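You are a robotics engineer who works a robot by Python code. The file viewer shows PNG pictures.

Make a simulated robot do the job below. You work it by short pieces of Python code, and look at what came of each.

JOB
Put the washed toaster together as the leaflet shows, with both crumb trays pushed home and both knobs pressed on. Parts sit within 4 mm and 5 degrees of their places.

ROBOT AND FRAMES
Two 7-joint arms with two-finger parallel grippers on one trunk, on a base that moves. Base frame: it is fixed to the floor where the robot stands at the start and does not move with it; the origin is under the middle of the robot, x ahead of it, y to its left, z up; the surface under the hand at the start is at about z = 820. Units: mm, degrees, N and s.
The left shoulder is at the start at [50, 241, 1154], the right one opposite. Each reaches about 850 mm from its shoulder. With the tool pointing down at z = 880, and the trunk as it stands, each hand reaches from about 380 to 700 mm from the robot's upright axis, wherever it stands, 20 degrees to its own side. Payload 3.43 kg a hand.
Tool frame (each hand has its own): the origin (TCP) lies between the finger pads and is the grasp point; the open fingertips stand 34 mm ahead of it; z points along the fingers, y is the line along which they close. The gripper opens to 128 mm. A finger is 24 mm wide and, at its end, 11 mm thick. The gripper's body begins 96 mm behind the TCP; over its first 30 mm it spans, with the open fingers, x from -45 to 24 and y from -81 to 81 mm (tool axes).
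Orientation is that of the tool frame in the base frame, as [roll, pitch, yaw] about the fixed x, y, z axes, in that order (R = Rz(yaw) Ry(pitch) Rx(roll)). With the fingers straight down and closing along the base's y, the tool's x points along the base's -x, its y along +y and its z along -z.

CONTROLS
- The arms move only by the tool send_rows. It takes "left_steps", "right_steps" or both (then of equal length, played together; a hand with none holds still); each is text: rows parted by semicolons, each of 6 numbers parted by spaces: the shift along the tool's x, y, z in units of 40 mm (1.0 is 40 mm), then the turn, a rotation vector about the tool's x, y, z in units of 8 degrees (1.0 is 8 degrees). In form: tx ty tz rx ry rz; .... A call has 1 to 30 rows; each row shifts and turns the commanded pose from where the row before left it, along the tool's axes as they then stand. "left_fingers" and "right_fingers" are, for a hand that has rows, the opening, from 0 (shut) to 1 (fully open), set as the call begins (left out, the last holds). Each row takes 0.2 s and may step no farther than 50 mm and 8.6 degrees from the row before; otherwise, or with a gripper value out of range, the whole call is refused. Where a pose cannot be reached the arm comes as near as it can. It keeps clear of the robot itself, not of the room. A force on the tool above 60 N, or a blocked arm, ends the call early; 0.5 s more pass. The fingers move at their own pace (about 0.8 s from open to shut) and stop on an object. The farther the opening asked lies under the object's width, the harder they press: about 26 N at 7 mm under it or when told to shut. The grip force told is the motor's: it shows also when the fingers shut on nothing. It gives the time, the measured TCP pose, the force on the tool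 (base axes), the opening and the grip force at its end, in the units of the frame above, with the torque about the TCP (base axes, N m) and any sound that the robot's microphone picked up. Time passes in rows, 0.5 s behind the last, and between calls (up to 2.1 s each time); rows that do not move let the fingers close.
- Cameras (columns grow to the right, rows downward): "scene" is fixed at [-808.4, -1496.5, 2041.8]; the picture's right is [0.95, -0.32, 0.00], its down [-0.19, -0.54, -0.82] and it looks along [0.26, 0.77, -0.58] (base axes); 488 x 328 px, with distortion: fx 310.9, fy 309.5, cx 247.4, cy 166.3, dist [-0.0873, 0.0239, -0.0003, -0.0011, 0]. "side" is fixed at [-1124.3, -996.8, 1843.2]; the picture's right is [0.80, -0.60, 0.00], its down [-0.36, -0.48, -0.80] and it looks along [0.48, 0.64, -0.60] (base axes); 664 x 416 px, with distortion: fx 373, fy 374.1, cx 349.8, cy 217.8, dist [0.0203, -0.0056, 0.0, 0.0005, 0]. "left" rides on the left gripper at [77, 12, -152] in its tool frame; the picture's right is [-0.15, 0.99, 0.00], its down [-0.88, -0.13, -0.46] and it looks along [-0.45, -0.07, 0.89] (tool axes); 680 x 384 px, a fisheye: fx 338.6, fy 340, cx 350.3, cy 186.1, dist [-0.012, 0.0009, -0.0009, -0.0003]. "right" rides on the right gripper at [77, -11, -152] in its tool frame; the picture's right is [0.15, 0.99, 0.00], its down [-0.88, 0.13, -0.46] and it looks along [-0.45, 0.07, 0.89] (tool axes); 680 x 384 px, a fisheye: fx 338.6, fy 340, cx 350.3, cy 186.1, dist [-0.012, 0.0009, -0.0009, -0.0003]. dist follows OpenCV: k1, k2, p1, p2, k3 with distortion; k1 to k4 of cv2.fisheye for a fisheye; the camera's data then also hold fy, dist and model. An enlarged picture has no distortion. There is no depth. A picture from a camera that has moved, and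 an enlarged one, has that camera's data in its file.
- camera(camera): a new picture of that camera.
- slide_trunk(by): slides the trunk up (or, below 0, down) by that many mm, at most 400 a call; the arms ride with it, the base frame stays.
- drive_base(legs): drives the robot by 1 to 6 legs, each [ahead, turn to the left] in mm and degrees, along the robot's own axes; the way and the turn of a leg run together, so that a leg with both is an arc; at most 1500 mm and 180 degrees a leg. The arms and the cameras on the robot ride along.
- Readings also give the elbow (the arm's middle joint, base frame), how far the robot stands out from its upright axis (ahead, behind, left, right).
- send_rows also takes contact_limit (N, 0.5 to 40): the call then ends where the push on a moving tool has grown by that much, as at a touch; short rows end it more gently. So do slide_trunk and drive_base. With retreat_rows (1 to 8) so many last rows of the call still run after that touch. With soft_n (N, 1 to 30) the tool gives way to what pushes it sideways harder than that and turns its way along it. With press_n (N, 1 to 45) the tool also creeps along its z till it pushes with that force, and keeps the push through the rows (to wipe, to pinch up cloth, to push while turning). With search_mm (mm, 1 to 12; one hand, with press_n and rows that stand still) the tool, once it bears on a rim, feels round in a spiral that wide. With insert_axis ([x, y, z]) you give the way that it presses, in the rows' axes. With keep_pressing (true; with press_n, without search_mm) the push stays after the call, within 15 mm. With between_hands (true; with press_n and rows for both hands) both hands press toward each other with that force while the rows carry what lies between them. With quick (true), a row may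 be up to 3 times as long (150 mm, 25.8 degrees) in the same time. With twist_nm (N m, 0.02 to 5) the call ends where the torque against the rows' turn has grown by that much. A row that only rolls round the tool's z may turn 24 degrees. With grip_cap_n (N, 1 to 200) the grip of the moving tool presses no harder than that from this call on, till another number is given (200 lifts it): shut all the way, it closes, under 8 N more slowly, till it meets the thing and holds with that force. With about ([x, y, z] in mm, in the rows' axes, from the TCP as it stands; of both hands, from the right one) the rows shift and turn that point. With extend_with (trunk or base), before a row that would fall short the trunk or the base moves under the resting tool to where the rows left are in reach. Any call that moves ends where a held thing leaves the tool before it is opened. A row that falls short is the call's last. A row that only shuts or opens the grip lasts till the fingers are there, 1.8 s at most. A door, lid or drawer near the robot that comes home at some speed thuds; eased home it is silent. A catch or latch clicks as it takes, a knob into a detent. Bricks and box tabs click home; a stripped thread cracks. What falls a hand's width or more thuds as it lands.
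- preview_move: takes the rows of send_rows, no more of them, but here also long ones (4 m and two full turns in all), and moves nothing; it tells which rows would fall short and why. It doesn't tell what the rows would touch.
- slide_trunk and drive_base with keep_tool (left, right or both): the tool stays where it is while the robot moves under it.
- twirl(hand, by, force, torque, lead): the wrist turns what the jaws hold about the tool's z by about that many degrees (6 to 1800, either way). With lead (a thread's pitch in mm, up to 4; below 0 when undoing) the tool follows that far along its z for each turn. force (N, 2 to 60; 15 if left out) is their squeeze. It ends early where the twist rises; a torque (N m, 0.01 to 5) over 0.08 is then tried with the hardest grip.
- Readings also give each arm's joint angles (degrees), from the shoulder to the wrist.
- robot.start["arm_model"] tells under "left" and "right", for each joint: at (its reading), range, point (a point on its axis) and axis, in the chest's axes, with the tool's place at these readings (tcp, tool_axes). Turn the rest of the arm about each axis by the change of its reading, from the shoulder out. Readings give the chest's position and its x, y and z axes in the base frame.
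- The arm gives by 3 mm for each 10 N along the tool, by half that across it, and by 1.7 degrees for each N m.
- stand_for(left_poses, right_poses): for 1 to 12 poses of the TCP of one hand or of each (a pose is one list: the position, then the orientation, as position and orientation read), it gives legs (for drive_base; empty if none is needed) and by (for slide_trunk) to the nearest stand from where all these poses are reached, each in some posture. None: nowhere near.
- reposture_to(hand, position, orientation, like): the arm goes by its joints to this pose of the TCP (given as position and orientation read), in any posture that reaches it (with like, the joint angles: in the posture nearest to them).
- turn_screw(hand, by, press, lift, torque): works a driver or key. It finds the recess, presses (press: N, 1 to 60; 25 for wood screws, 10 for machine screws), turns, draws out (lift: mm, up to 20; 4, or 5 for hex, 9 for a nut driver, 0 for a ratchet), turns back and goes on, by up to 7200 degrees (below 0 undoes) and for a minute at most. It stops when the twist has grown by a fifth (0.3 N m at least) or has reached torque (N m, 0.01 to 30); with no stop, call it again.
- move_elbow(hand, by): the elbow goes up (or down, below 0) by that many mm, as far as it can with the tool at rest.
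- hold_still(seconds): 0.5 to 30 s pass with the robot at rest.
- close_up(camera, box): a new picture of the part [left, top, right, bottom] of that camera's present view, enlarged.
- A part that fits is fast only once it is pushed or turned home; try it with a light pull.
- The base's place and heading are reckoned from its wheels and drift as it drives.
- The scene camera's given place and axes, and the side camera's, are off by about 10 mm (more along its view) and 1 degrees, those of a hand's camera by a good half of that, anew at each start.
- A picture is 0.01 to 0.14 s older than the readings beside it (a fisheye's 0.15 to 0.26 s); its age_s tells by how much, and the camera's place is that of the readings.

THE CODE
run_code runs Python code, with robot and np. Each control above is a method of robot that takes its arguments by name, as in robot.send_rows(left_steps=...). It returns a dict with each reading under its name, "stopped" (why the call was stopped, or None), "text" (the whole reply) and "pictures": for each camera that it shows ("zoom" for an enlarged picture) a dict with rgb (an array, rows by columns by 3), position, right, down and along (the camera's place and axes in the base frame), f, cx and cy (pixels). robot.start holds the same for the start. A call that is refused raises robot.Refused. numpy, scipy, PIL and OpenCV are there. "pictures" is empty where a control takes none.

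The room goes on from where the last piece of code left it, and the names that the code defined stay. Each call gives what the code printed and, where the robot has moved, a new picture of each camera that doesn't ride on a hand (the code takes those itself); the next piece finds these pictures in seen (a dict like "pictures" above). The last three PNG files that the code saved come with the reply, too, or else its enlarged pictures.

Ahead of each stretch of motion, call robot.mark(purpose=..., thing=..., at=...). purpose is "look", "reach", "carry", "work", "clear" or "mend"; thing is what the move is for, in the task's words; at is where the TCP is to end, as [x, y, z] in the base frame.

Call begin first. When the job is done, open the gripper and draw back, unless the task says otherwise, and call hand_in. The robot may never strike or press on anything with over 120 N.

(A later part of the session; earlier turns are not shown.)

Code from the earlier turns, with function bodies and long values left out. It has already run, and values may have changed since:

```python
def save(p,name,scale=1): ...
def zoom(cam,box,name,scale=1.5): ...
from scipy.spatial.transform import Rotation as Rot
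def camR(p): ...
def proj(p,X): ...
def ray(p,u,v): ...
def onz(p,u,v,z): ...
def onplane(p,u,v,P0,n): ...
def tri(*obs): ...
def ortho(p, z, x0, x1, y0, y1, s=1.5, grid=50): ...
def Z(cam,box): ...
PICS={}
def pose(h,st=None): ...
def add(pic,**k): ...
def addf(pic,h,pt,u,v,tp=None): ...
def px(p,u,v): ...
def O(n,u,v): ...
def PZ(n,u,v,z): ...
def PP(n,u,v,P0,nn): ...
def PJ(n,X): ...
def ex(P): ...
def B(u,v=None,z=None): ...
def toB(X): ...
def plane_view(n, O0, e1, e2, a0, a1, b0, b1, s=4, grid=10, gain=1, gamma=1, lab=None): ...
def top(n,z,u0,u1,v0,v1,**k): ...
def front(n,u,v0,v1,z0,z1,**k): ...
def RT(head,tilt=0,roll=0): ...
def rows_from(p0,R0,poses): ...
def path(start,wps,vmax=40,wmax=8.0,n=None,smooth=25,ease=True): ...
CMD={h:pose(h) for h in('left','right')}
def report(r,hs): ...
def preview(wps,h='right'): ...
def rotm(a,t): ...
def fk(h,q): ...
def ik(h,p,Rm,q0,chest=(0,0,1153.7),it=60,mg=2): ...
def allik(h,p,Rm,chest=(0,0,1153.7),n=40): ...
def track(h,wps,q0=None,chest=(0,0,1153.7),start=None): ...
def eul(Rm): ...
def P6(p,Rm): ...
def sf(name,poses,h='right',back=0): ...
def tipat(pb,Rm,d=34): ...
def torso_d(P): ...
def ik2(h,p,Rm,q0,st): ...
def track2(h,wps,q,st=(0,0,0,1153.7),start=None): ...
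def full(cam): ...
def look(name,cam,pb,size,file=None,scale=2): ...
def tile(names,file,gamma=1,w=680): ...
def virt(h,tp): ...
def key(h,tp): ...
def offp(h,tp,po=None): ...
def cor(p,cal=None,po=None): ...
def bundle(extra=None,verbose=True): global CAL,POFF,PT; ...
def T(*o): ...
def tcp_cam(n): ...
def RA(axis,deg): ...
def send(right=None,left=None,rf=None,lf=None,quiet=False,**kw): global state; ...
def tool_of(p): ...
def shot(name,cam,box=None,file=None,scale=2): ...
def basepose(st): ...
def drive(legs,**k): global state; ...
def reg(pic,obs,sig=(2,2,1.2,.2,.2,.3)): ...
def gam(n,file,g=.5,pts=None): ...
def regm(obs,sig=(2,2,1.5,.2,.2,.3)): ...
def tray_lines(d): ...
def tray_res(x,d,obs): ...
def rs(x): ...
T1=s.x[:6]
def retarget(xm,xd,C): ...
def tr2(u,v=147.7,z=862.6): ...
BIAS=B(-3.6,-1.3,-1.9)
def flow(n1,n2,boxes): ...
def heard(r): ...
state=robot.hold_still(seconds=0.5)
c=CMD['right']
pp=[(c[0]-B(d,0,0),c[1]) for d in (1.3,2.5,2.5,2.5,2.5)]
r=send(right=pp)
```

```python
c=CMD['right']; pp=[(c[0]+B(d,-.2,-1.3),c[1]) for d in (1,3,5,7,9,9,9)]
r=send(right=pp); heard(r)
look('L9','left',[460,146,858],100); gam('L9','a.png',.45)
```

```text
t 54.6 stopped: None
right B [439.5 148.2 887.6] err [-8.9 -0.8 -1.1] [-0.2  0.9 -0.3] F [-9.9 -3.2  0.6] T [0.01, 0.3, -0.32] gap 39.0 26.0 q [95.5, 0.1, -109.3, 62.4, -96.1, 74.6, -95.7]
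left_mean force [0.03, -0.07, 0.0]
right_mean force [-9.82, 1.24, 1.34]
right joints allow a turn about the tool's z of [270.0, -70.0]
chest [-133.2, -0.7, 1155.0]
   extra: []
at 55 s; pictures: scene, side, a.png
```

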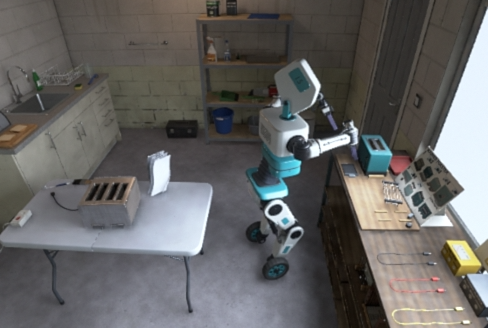

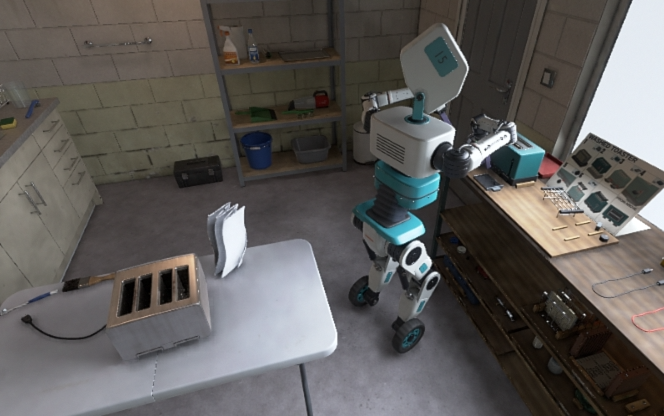

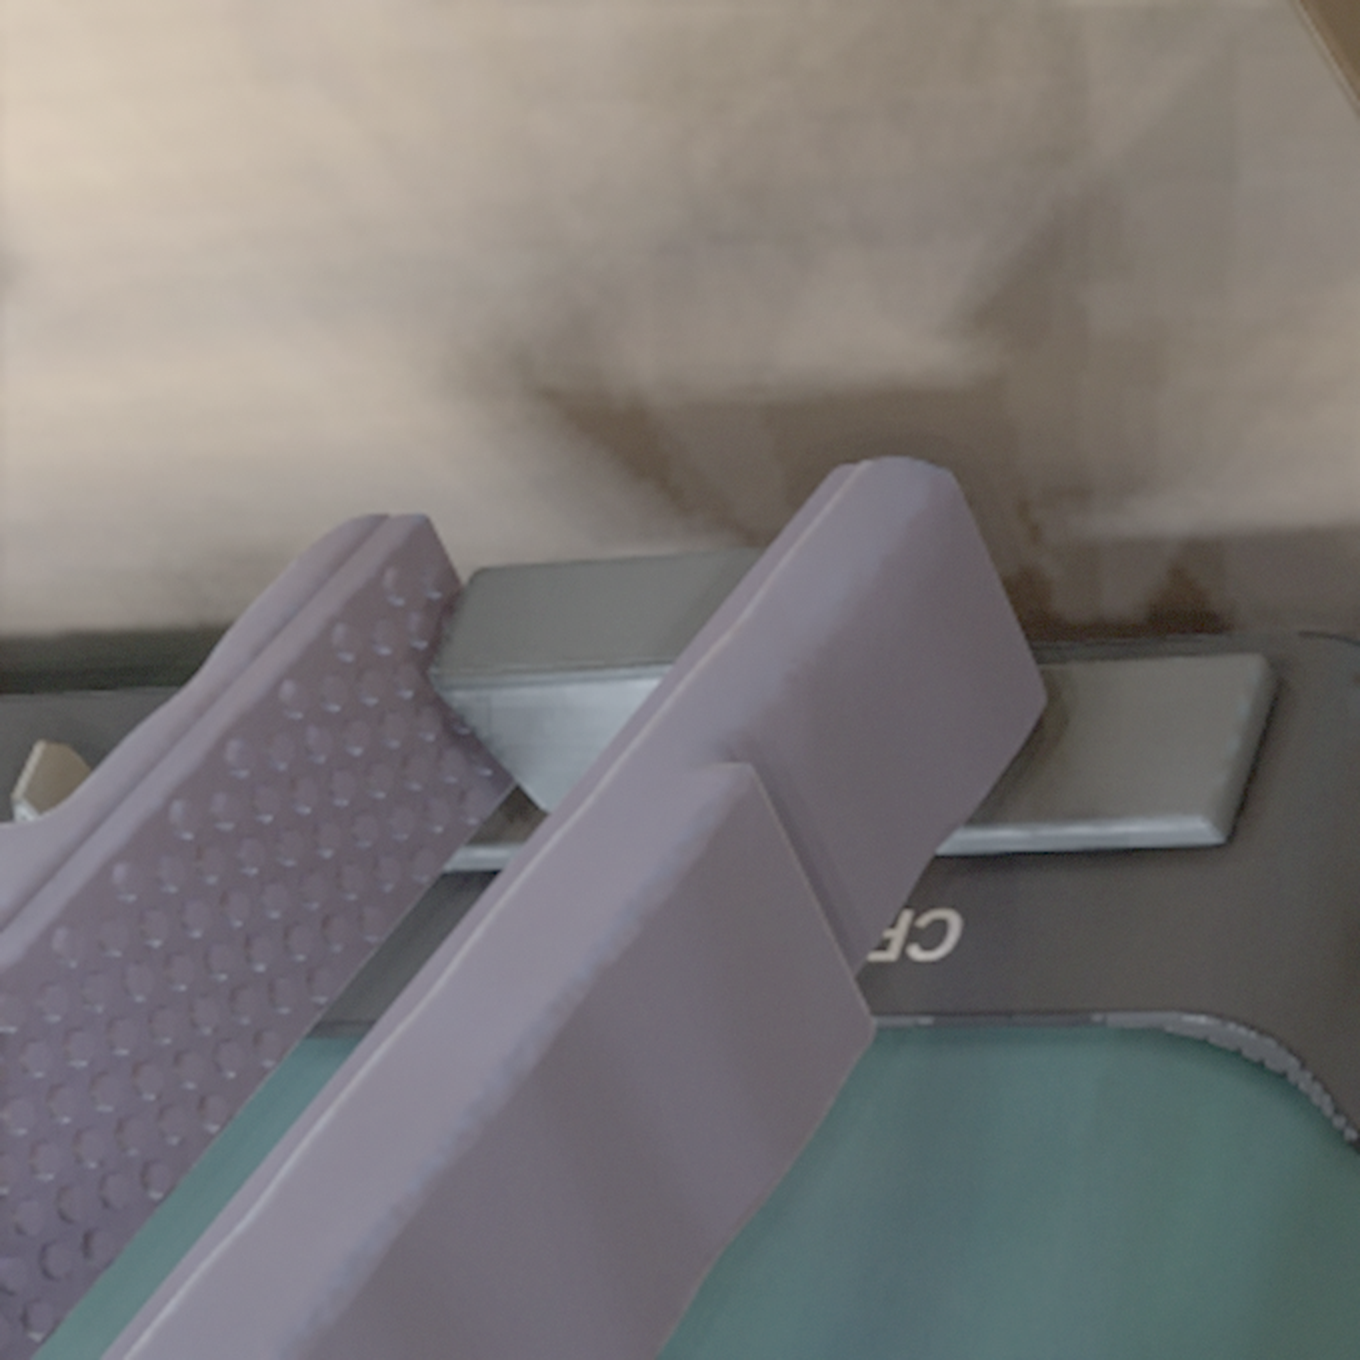

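```python
c=CMD['right']; z=c[1][:,2]; c1=(c[0]-B(4,0,0),c[1])
Rg1=RT(90,30,180)
G1=tipat([384.0,-46.4-12.0,844.2],Rg1); PRE1=(G1[0]-Rg1[:,2]*45,Rg1)
away=(c1[0]-z*45-B(12,0,0),c[1])
pp1=[c1,c1,c1]+path(c1,[away],n=3)
pp2=path(away,[tipat([375,90,935],RT(0,16,20)),tipat([372,-50,930],RT(70,22,150)),PRE1],smooth=30); print(len(pp2))
rr=preview(pp1[3:]+pp2+[G1])
if 'every row' in rr['text']:
    robot.mark(purpose='clear',thing='crumb tray',at=away[0].tolist())
    r=send(right=pp1,rf=54)
    if not r['stopped']:
        robot.mark(purpose='reach',thing='second crumb tray',at=G1[0].tolist())
        r=send(right=pp2)
        shot('Rf4','right',file='a.png'); look('R17','right',[400,10,848],200); gam('R17','b.png',.6); look('L10','left',[450,70,870],300); gam('L10','c.png',.6)
```

```text
15
every row is in reach
t 56.2 stopped: None
right B [413.8 148.5 929.1] err [-2.8 -1.3 -1.7] [-0.  -0.3  0.2] F [-0.2  0.   0.8] T [0.0, 0.02, 0.0] gap 54.0 0.1 q [100.9, 1.9, -107.3, 71.1, -95.2, 78.5, -90.7]
right joints allow a turn about the tool's z of [260.0, -80.0]
chest [-131.9, -0.2, 1154.9]
t 60.3 stopped: None
right B [382. -99. 912.] err [-2.  -1.1 -0.6] [ 0.  -0.3  0.5] F [ 0.7  0.4 -0.5] T [0.02, -0.0, 0.01] gap 54.0 0.0 q [93.4, 68.5, -100.6, 111.1, -75.6, 56.5, -33.2]
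right joints allow a turn about the tool's z of [210.0, -140.0]
chest [-131.0, -0.2, 1150.9]
at 60 s; pictures: scene, side, a.png, b.png, c.png
```

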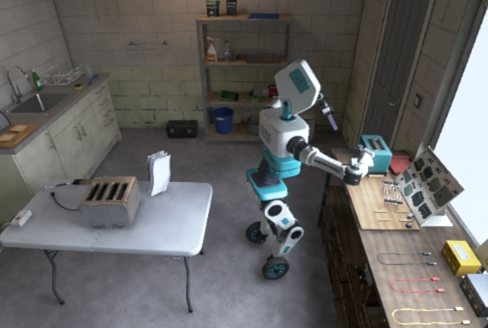

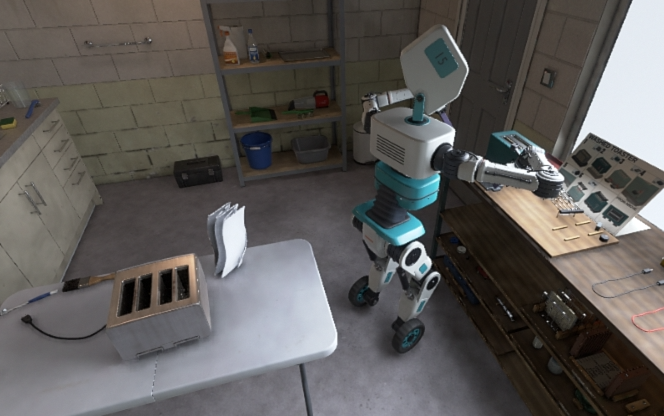

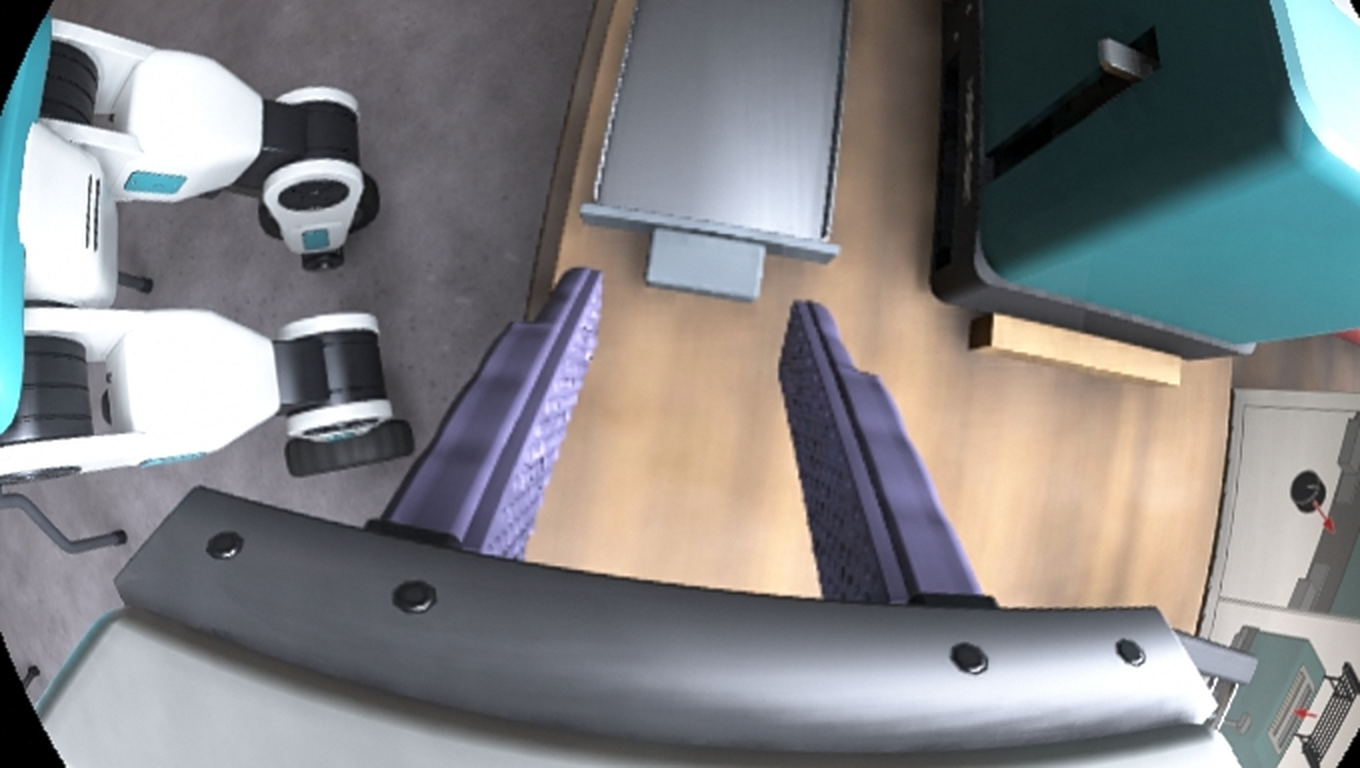

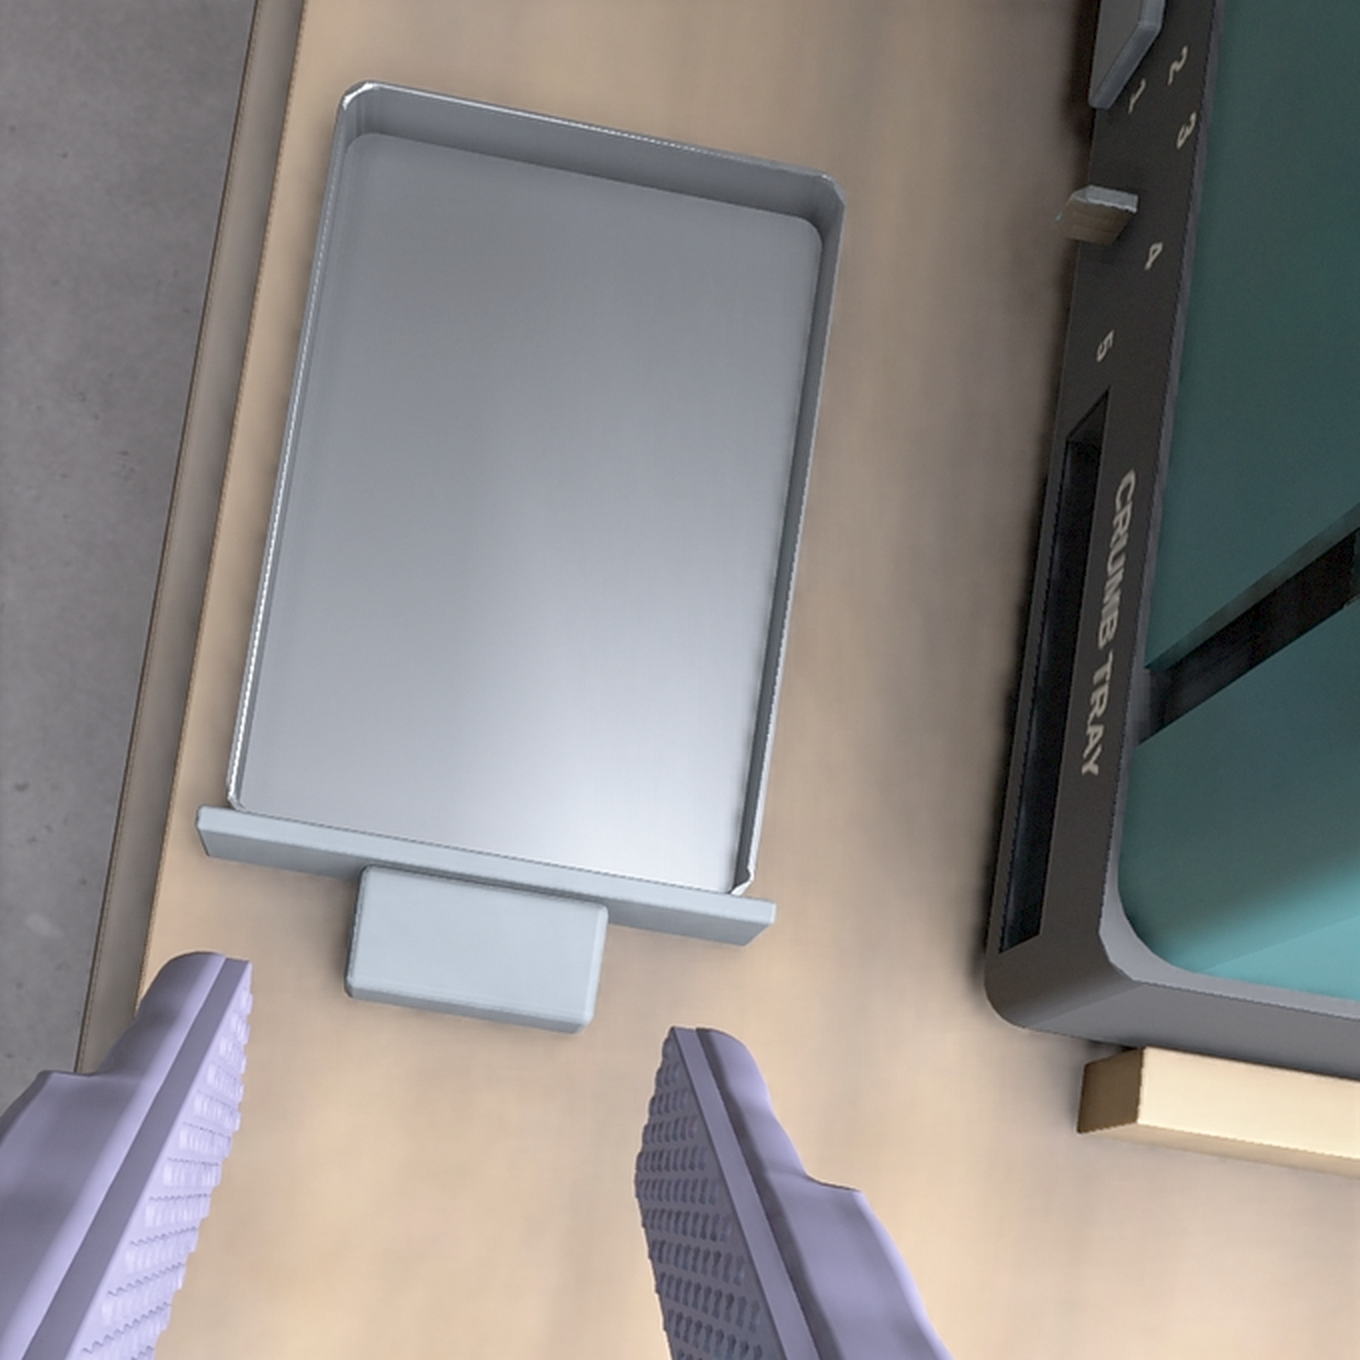

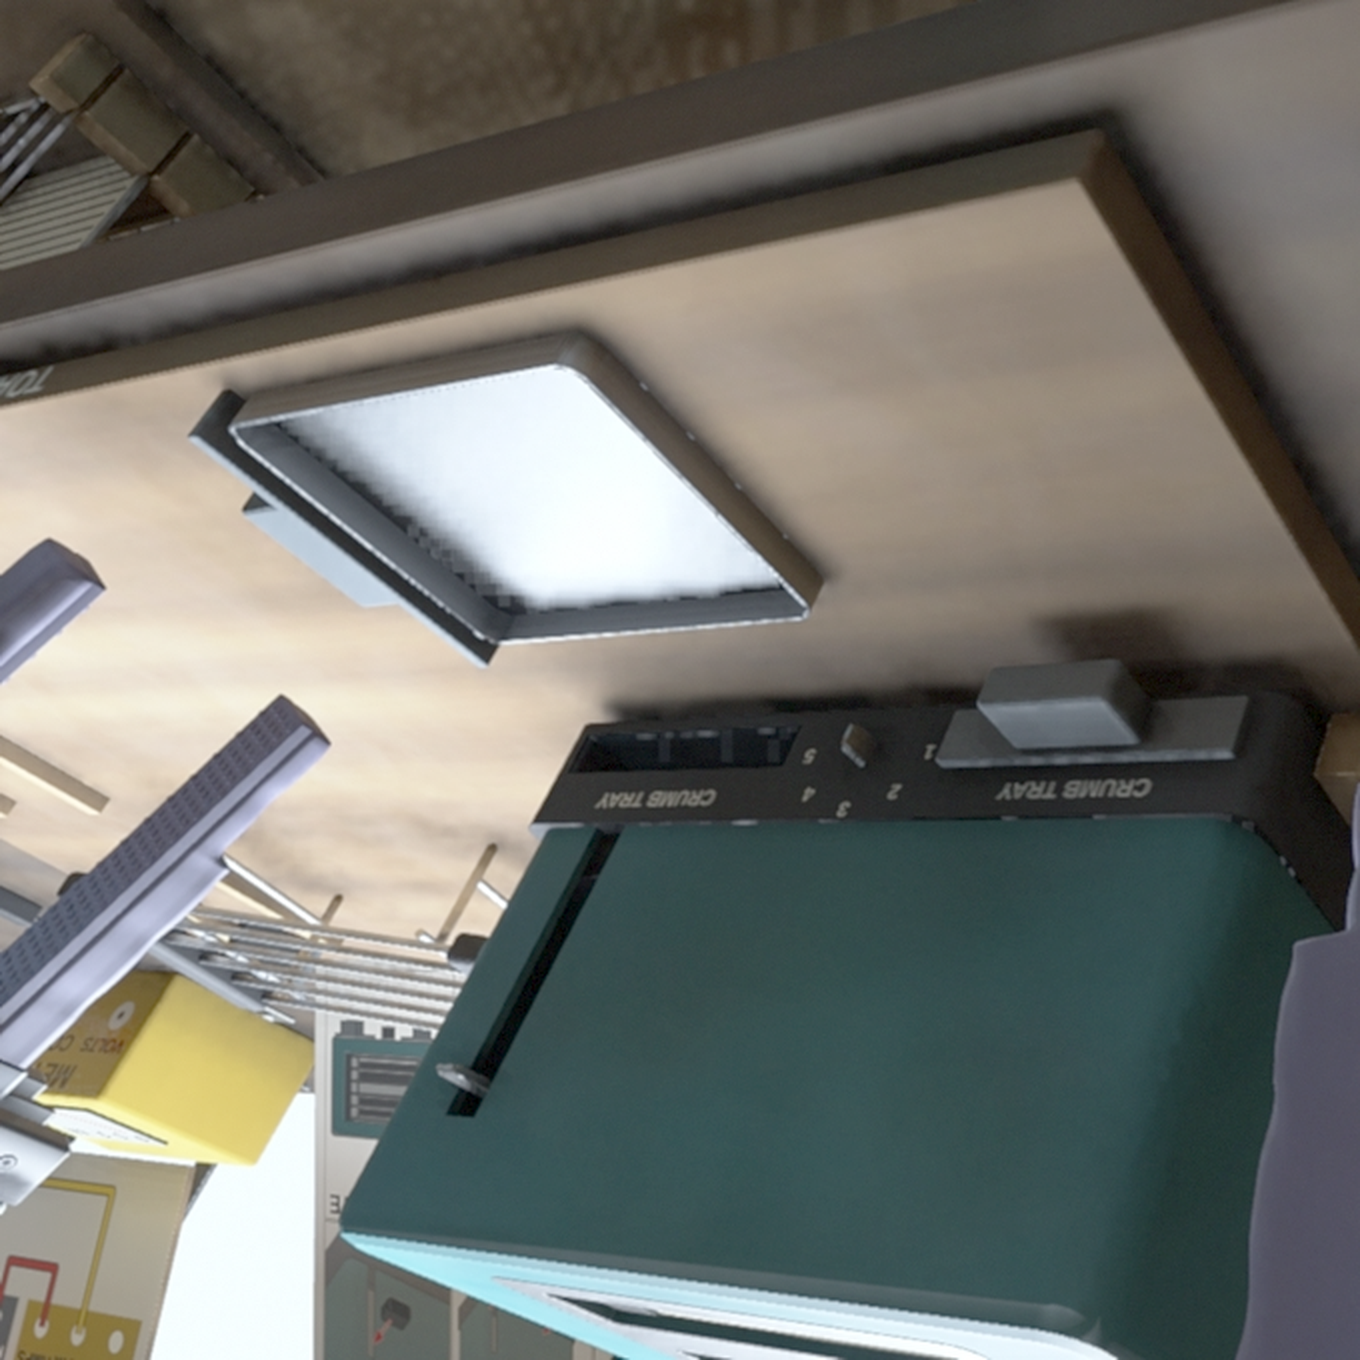

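```python
for n in ['g1','g2','g3','g4','g5','sLr']: PT[n]=PT[n]+B(.8,0,0)
UF=467.6
look('R18','right',[462,-18,968],50); look('L11','left',[462,-18,968],70); look('S9','side',[462,-18,968],90)
tp=regm([('R17','t1a',197,827),('R17','t1b',774,922),('R17','g1',1137,96),('R17','g2',1178,66),('R17','g3',1187,131),('R17','g4',1153,256),('R17','g5',1104,347),('R17',(403.4,-66.4,850.4),586,1026),('R17',(364.6,-66.4,850.4),346,990)])
PICS['R18']['tool']=PICS['R17']['tool']
print('cmd',toB(CMD['right'][0]),np.round(toB(np.degrees(Rot.from_matrix(tp[1]@CMD['right'][1].T).as_rotvec())),2).tolist())
regm([('L10','g1',930,751),('L10','g2',894,791),('L10','g3',843,808),('L10','g4',808,794),('L10','g5',809,756),('L10','bNL',1080,177),('L10','t1a',188,436),('L10','t1b',486,667)]); PICS['L11']['tool']=PICS['L10']['tool']
print('slot',[toB(PP('L10',u,v,B(UF,0,0),B(1,0,0))) for u,v in[(588,735),(803,726),(786,766),(565,773)]],[toB(PP('R17',u,v,B(UF,0,0),B(1,0,0))) for u,v in[(1000,952),(1066,438),(1111,388),(1038,935)]])
tile(['R18','L11','S9'],'a.png',.55,w=600)
```

```text
reg off [ 0.4 -1.5 -1.5] [-0.1, 0.05, -0.1] rms 0.86 tcp [381.7 -98.9 910.1]
cmd [384.  -97.9 912.6] [-0.07, -0.1, 0.4]
reg off [ 0.1 -0.4 -0.9] [0.18, -0.17, 0.01] rms 0.38 tcp [ 317.3  339.2 1007.8]
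slot [array([467.6, -45.3, 849.4]), array([467.6,  43.7, 850.5]), array([467.6,  44.4, 864.6]), array([467.6, -46.4, 863.7])] [array([467.6, -44.2, 850.7]), array([467.6,  42.4, 851.3]), array([467.6,  41.9, 865.9]), array([467.6, -44.4, 864. ])]
at 60 s; pictures: a.png
```

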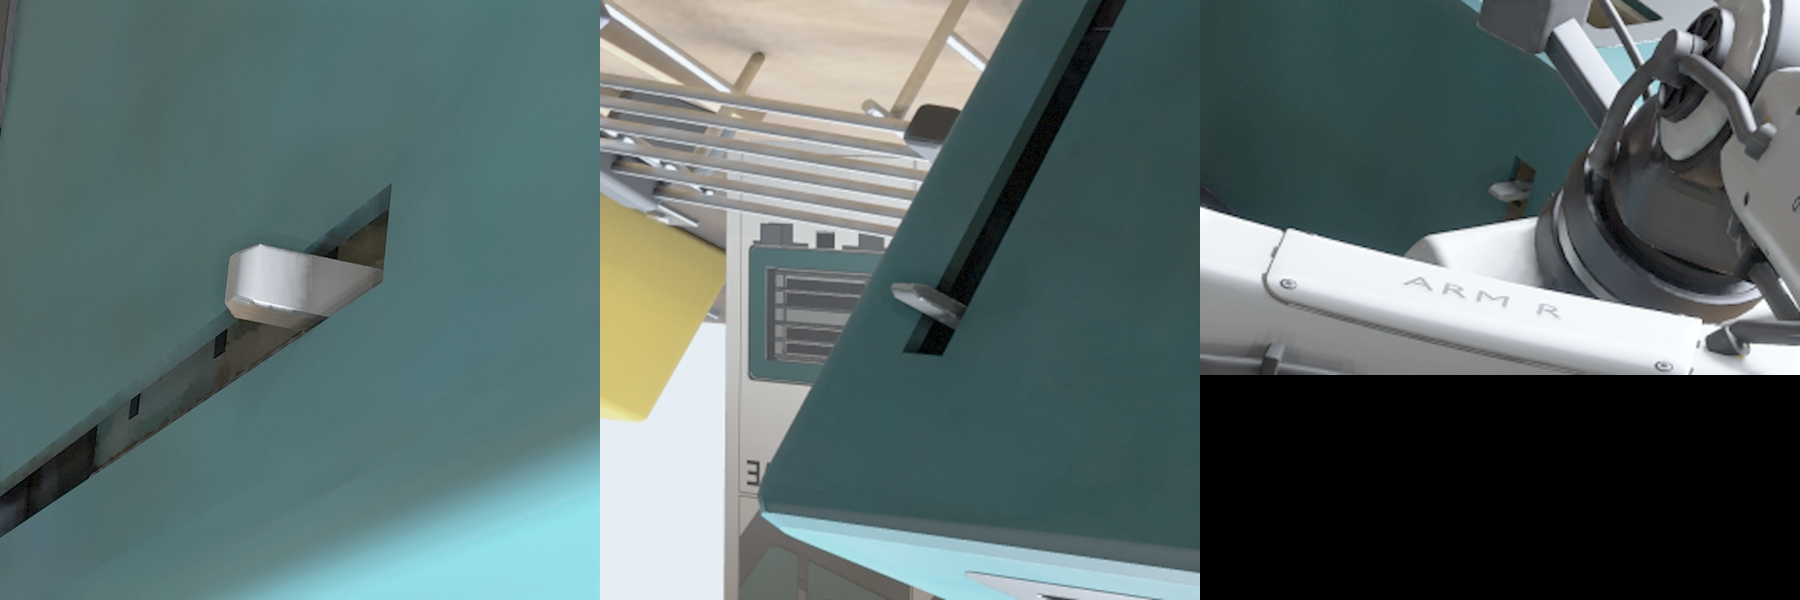

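```python
CMD['right']=tp; BIAS=np.zeros(3)
r=send(right=path(CMD['right'],[G1],n=5))
if not r['stopped'] and np.linalg.norm(r['right_contact_force'])<4:
    r=send(right=[CMD['right']],rf=0)
shot('R19','right',[250,0,470,200],'a.png'); look('L12','left',[385,-30,850],150,'b.png')
```

```text
t 61.7 stopped: None
right B [384.8 -75.5 876.5] err [ 0.8 -0.1  2.9] [-0.1  0.4 -0.1] F [ 0.1  0.1 -0.2] T [0.0, 0.0, -0.02] gap 54.0 0.0 q [89.7, 63.2, -103.2, 108.1, -78.6, 50.6, -31.2]
right joints allow a turn about the tool's z of [210.0, -140.0]
chest [-131.8, 0.1, 1154.3]
t 62.8 stopped: None
right B [384.8 -75.5 876.5] err [ 0.8 -0.1  2.9] [ 0.   0.3 -0.3] F [ 0.5  0.1 -0.3] T [-0.02, -0.02, 0.0] gap 39.0 26.0 q [89.6, 63.2, -103.2, 108.1, -78.6, 50.6, -31.2]
left_mean force [0.18, -0.15, -0.05]
right_mean force [0.06, 0.3, -0.01]
right joints allow a turn about the tool's z of [210.0, -140.0]
chest [-131.8, 0.1, 1154.3]
at 63 s; pictures: scene, side, a.png, b.png
```

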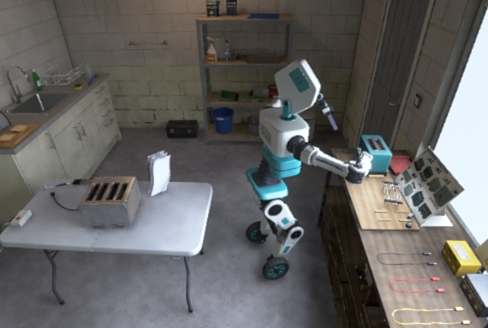

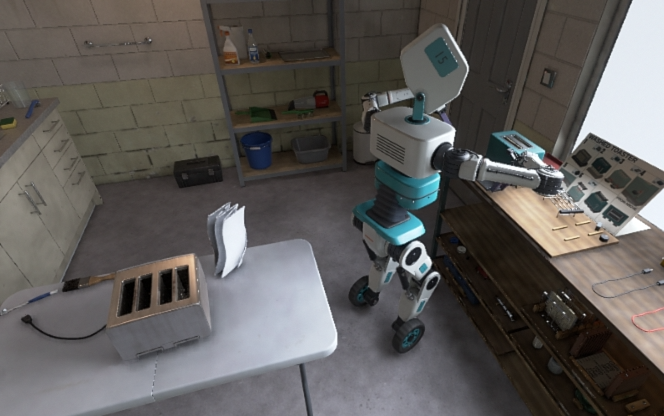

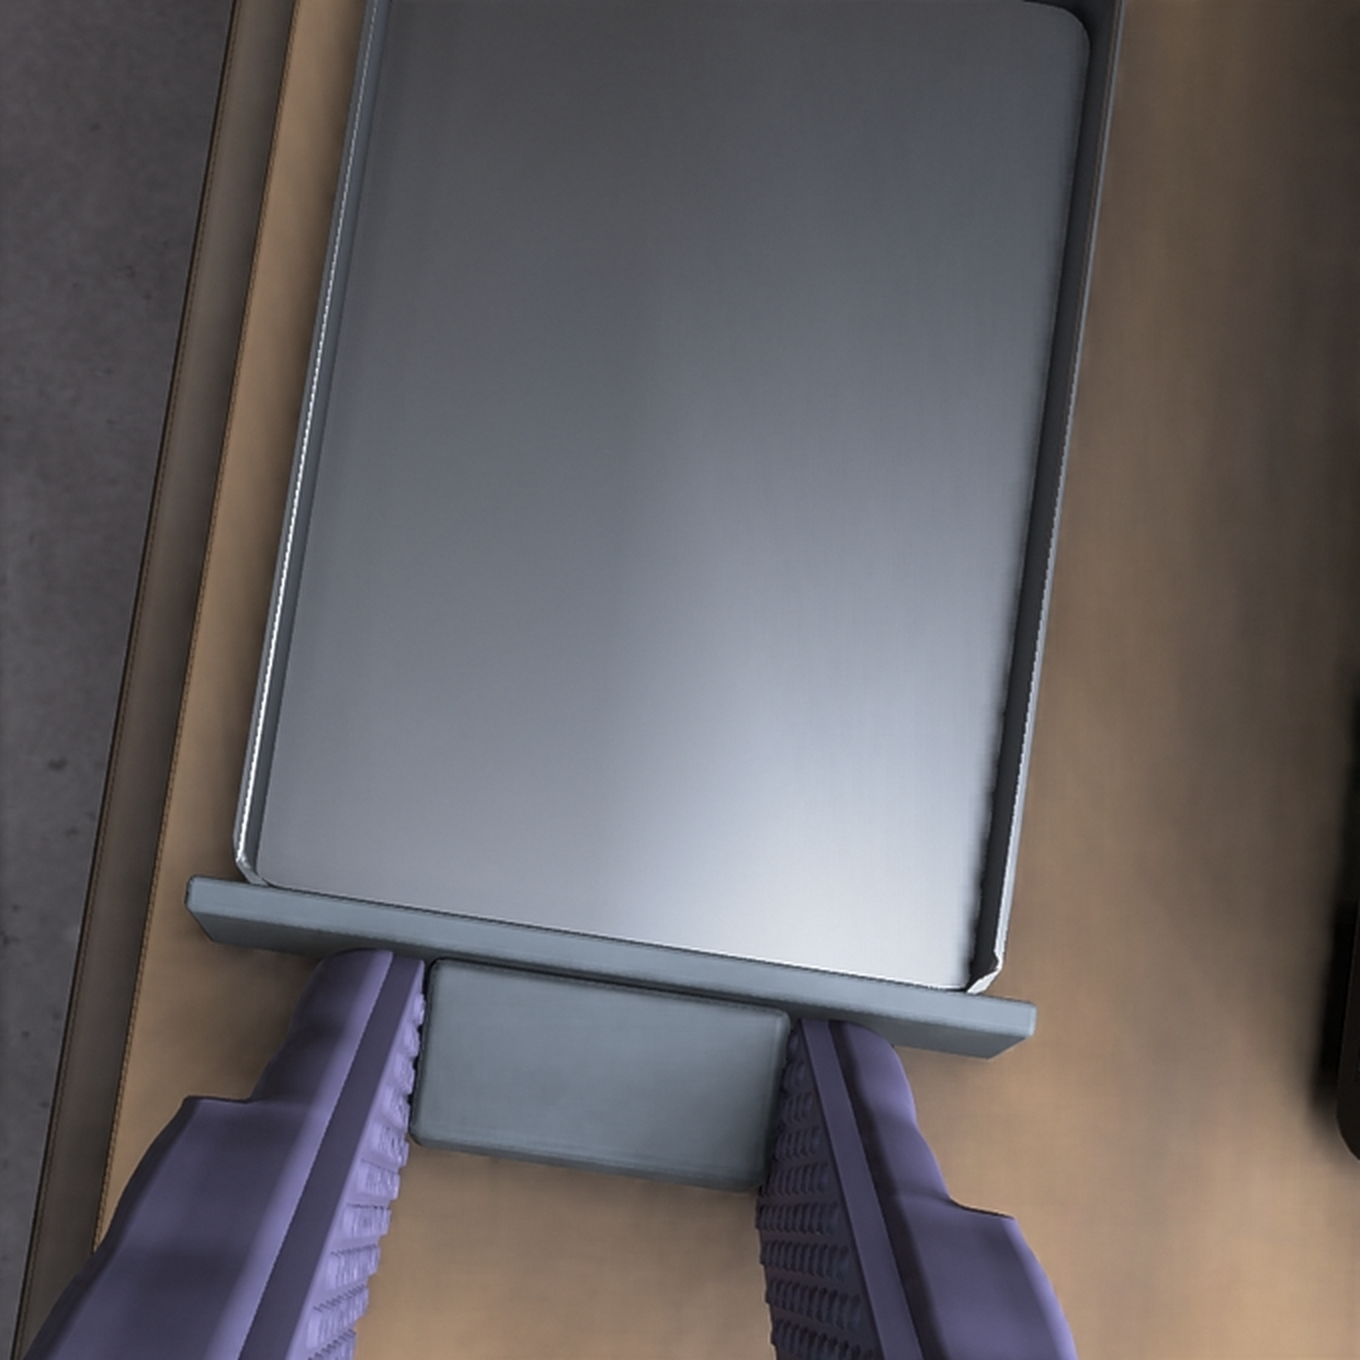

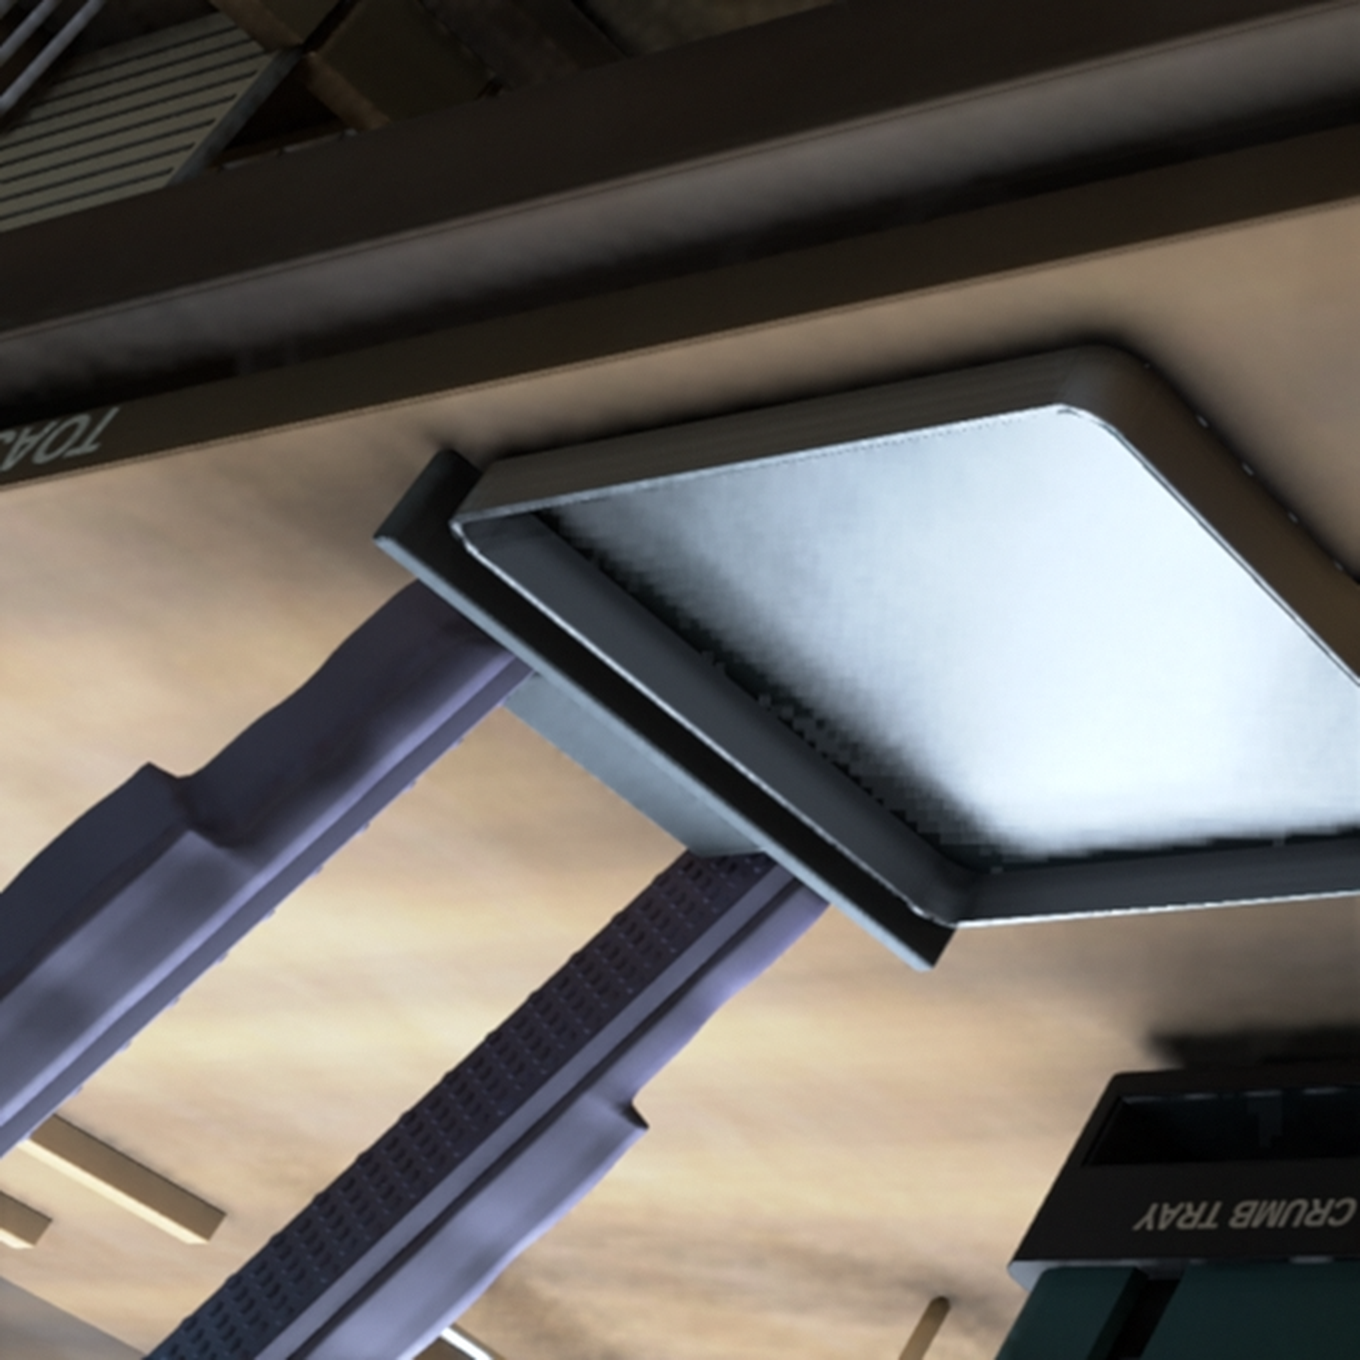

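```python
C1_=CMD['right']
def tr1(u,v,z,yaw=0): return retarget(T1,np.array([u,v,z,0,0,yaw]),C1_)
w=[tr1(382,-46,868,90),tr1(340,-35,870,58),tr1(310,-12,866,20),tr1(314,-.7,862.4),tr1(327,-.7,862.4)]
pp=path(CMD['right'],w,smooth=12,vmax=25); print(len(pp))
rr=preview(pp+[tr1(468,-.7,862.4)])
if 'every row' in rr['text']:
    robot.mark(purpose='carry',thing='second crumb tray',at=tr1(464,-.7,862.4)[0].tolist())
    r=send(right=pp)
    look('R20','right',[425,10,860],170); gam('R20','a.png',.5); look('L13','left',[410,10,860],170); gam('L13','b.png',.5); shot('R19b','right',[250,0,470,200],'c.png')
```

```text
14
every row is in reach
t 66.1 stopped: None
right B [299.2   0.1 892.1] err [1.1 0.9 2.8] [ 0.3 -0.   0. ] F [ 0.1 -0.2  0. ] T [-0.03, 0.01, 0.0] gap 39.0 25.1 q [86.2, 26.3, -97.9, 125.8, -124.1, 99.4, 119.8]
right joints allow a turn about the tool's z of [60.0, -310.0]
chest [-133.0, 0.8, 1150.4]
at 66 s; pictures: scene, side, a.png, b.png, c.png
```

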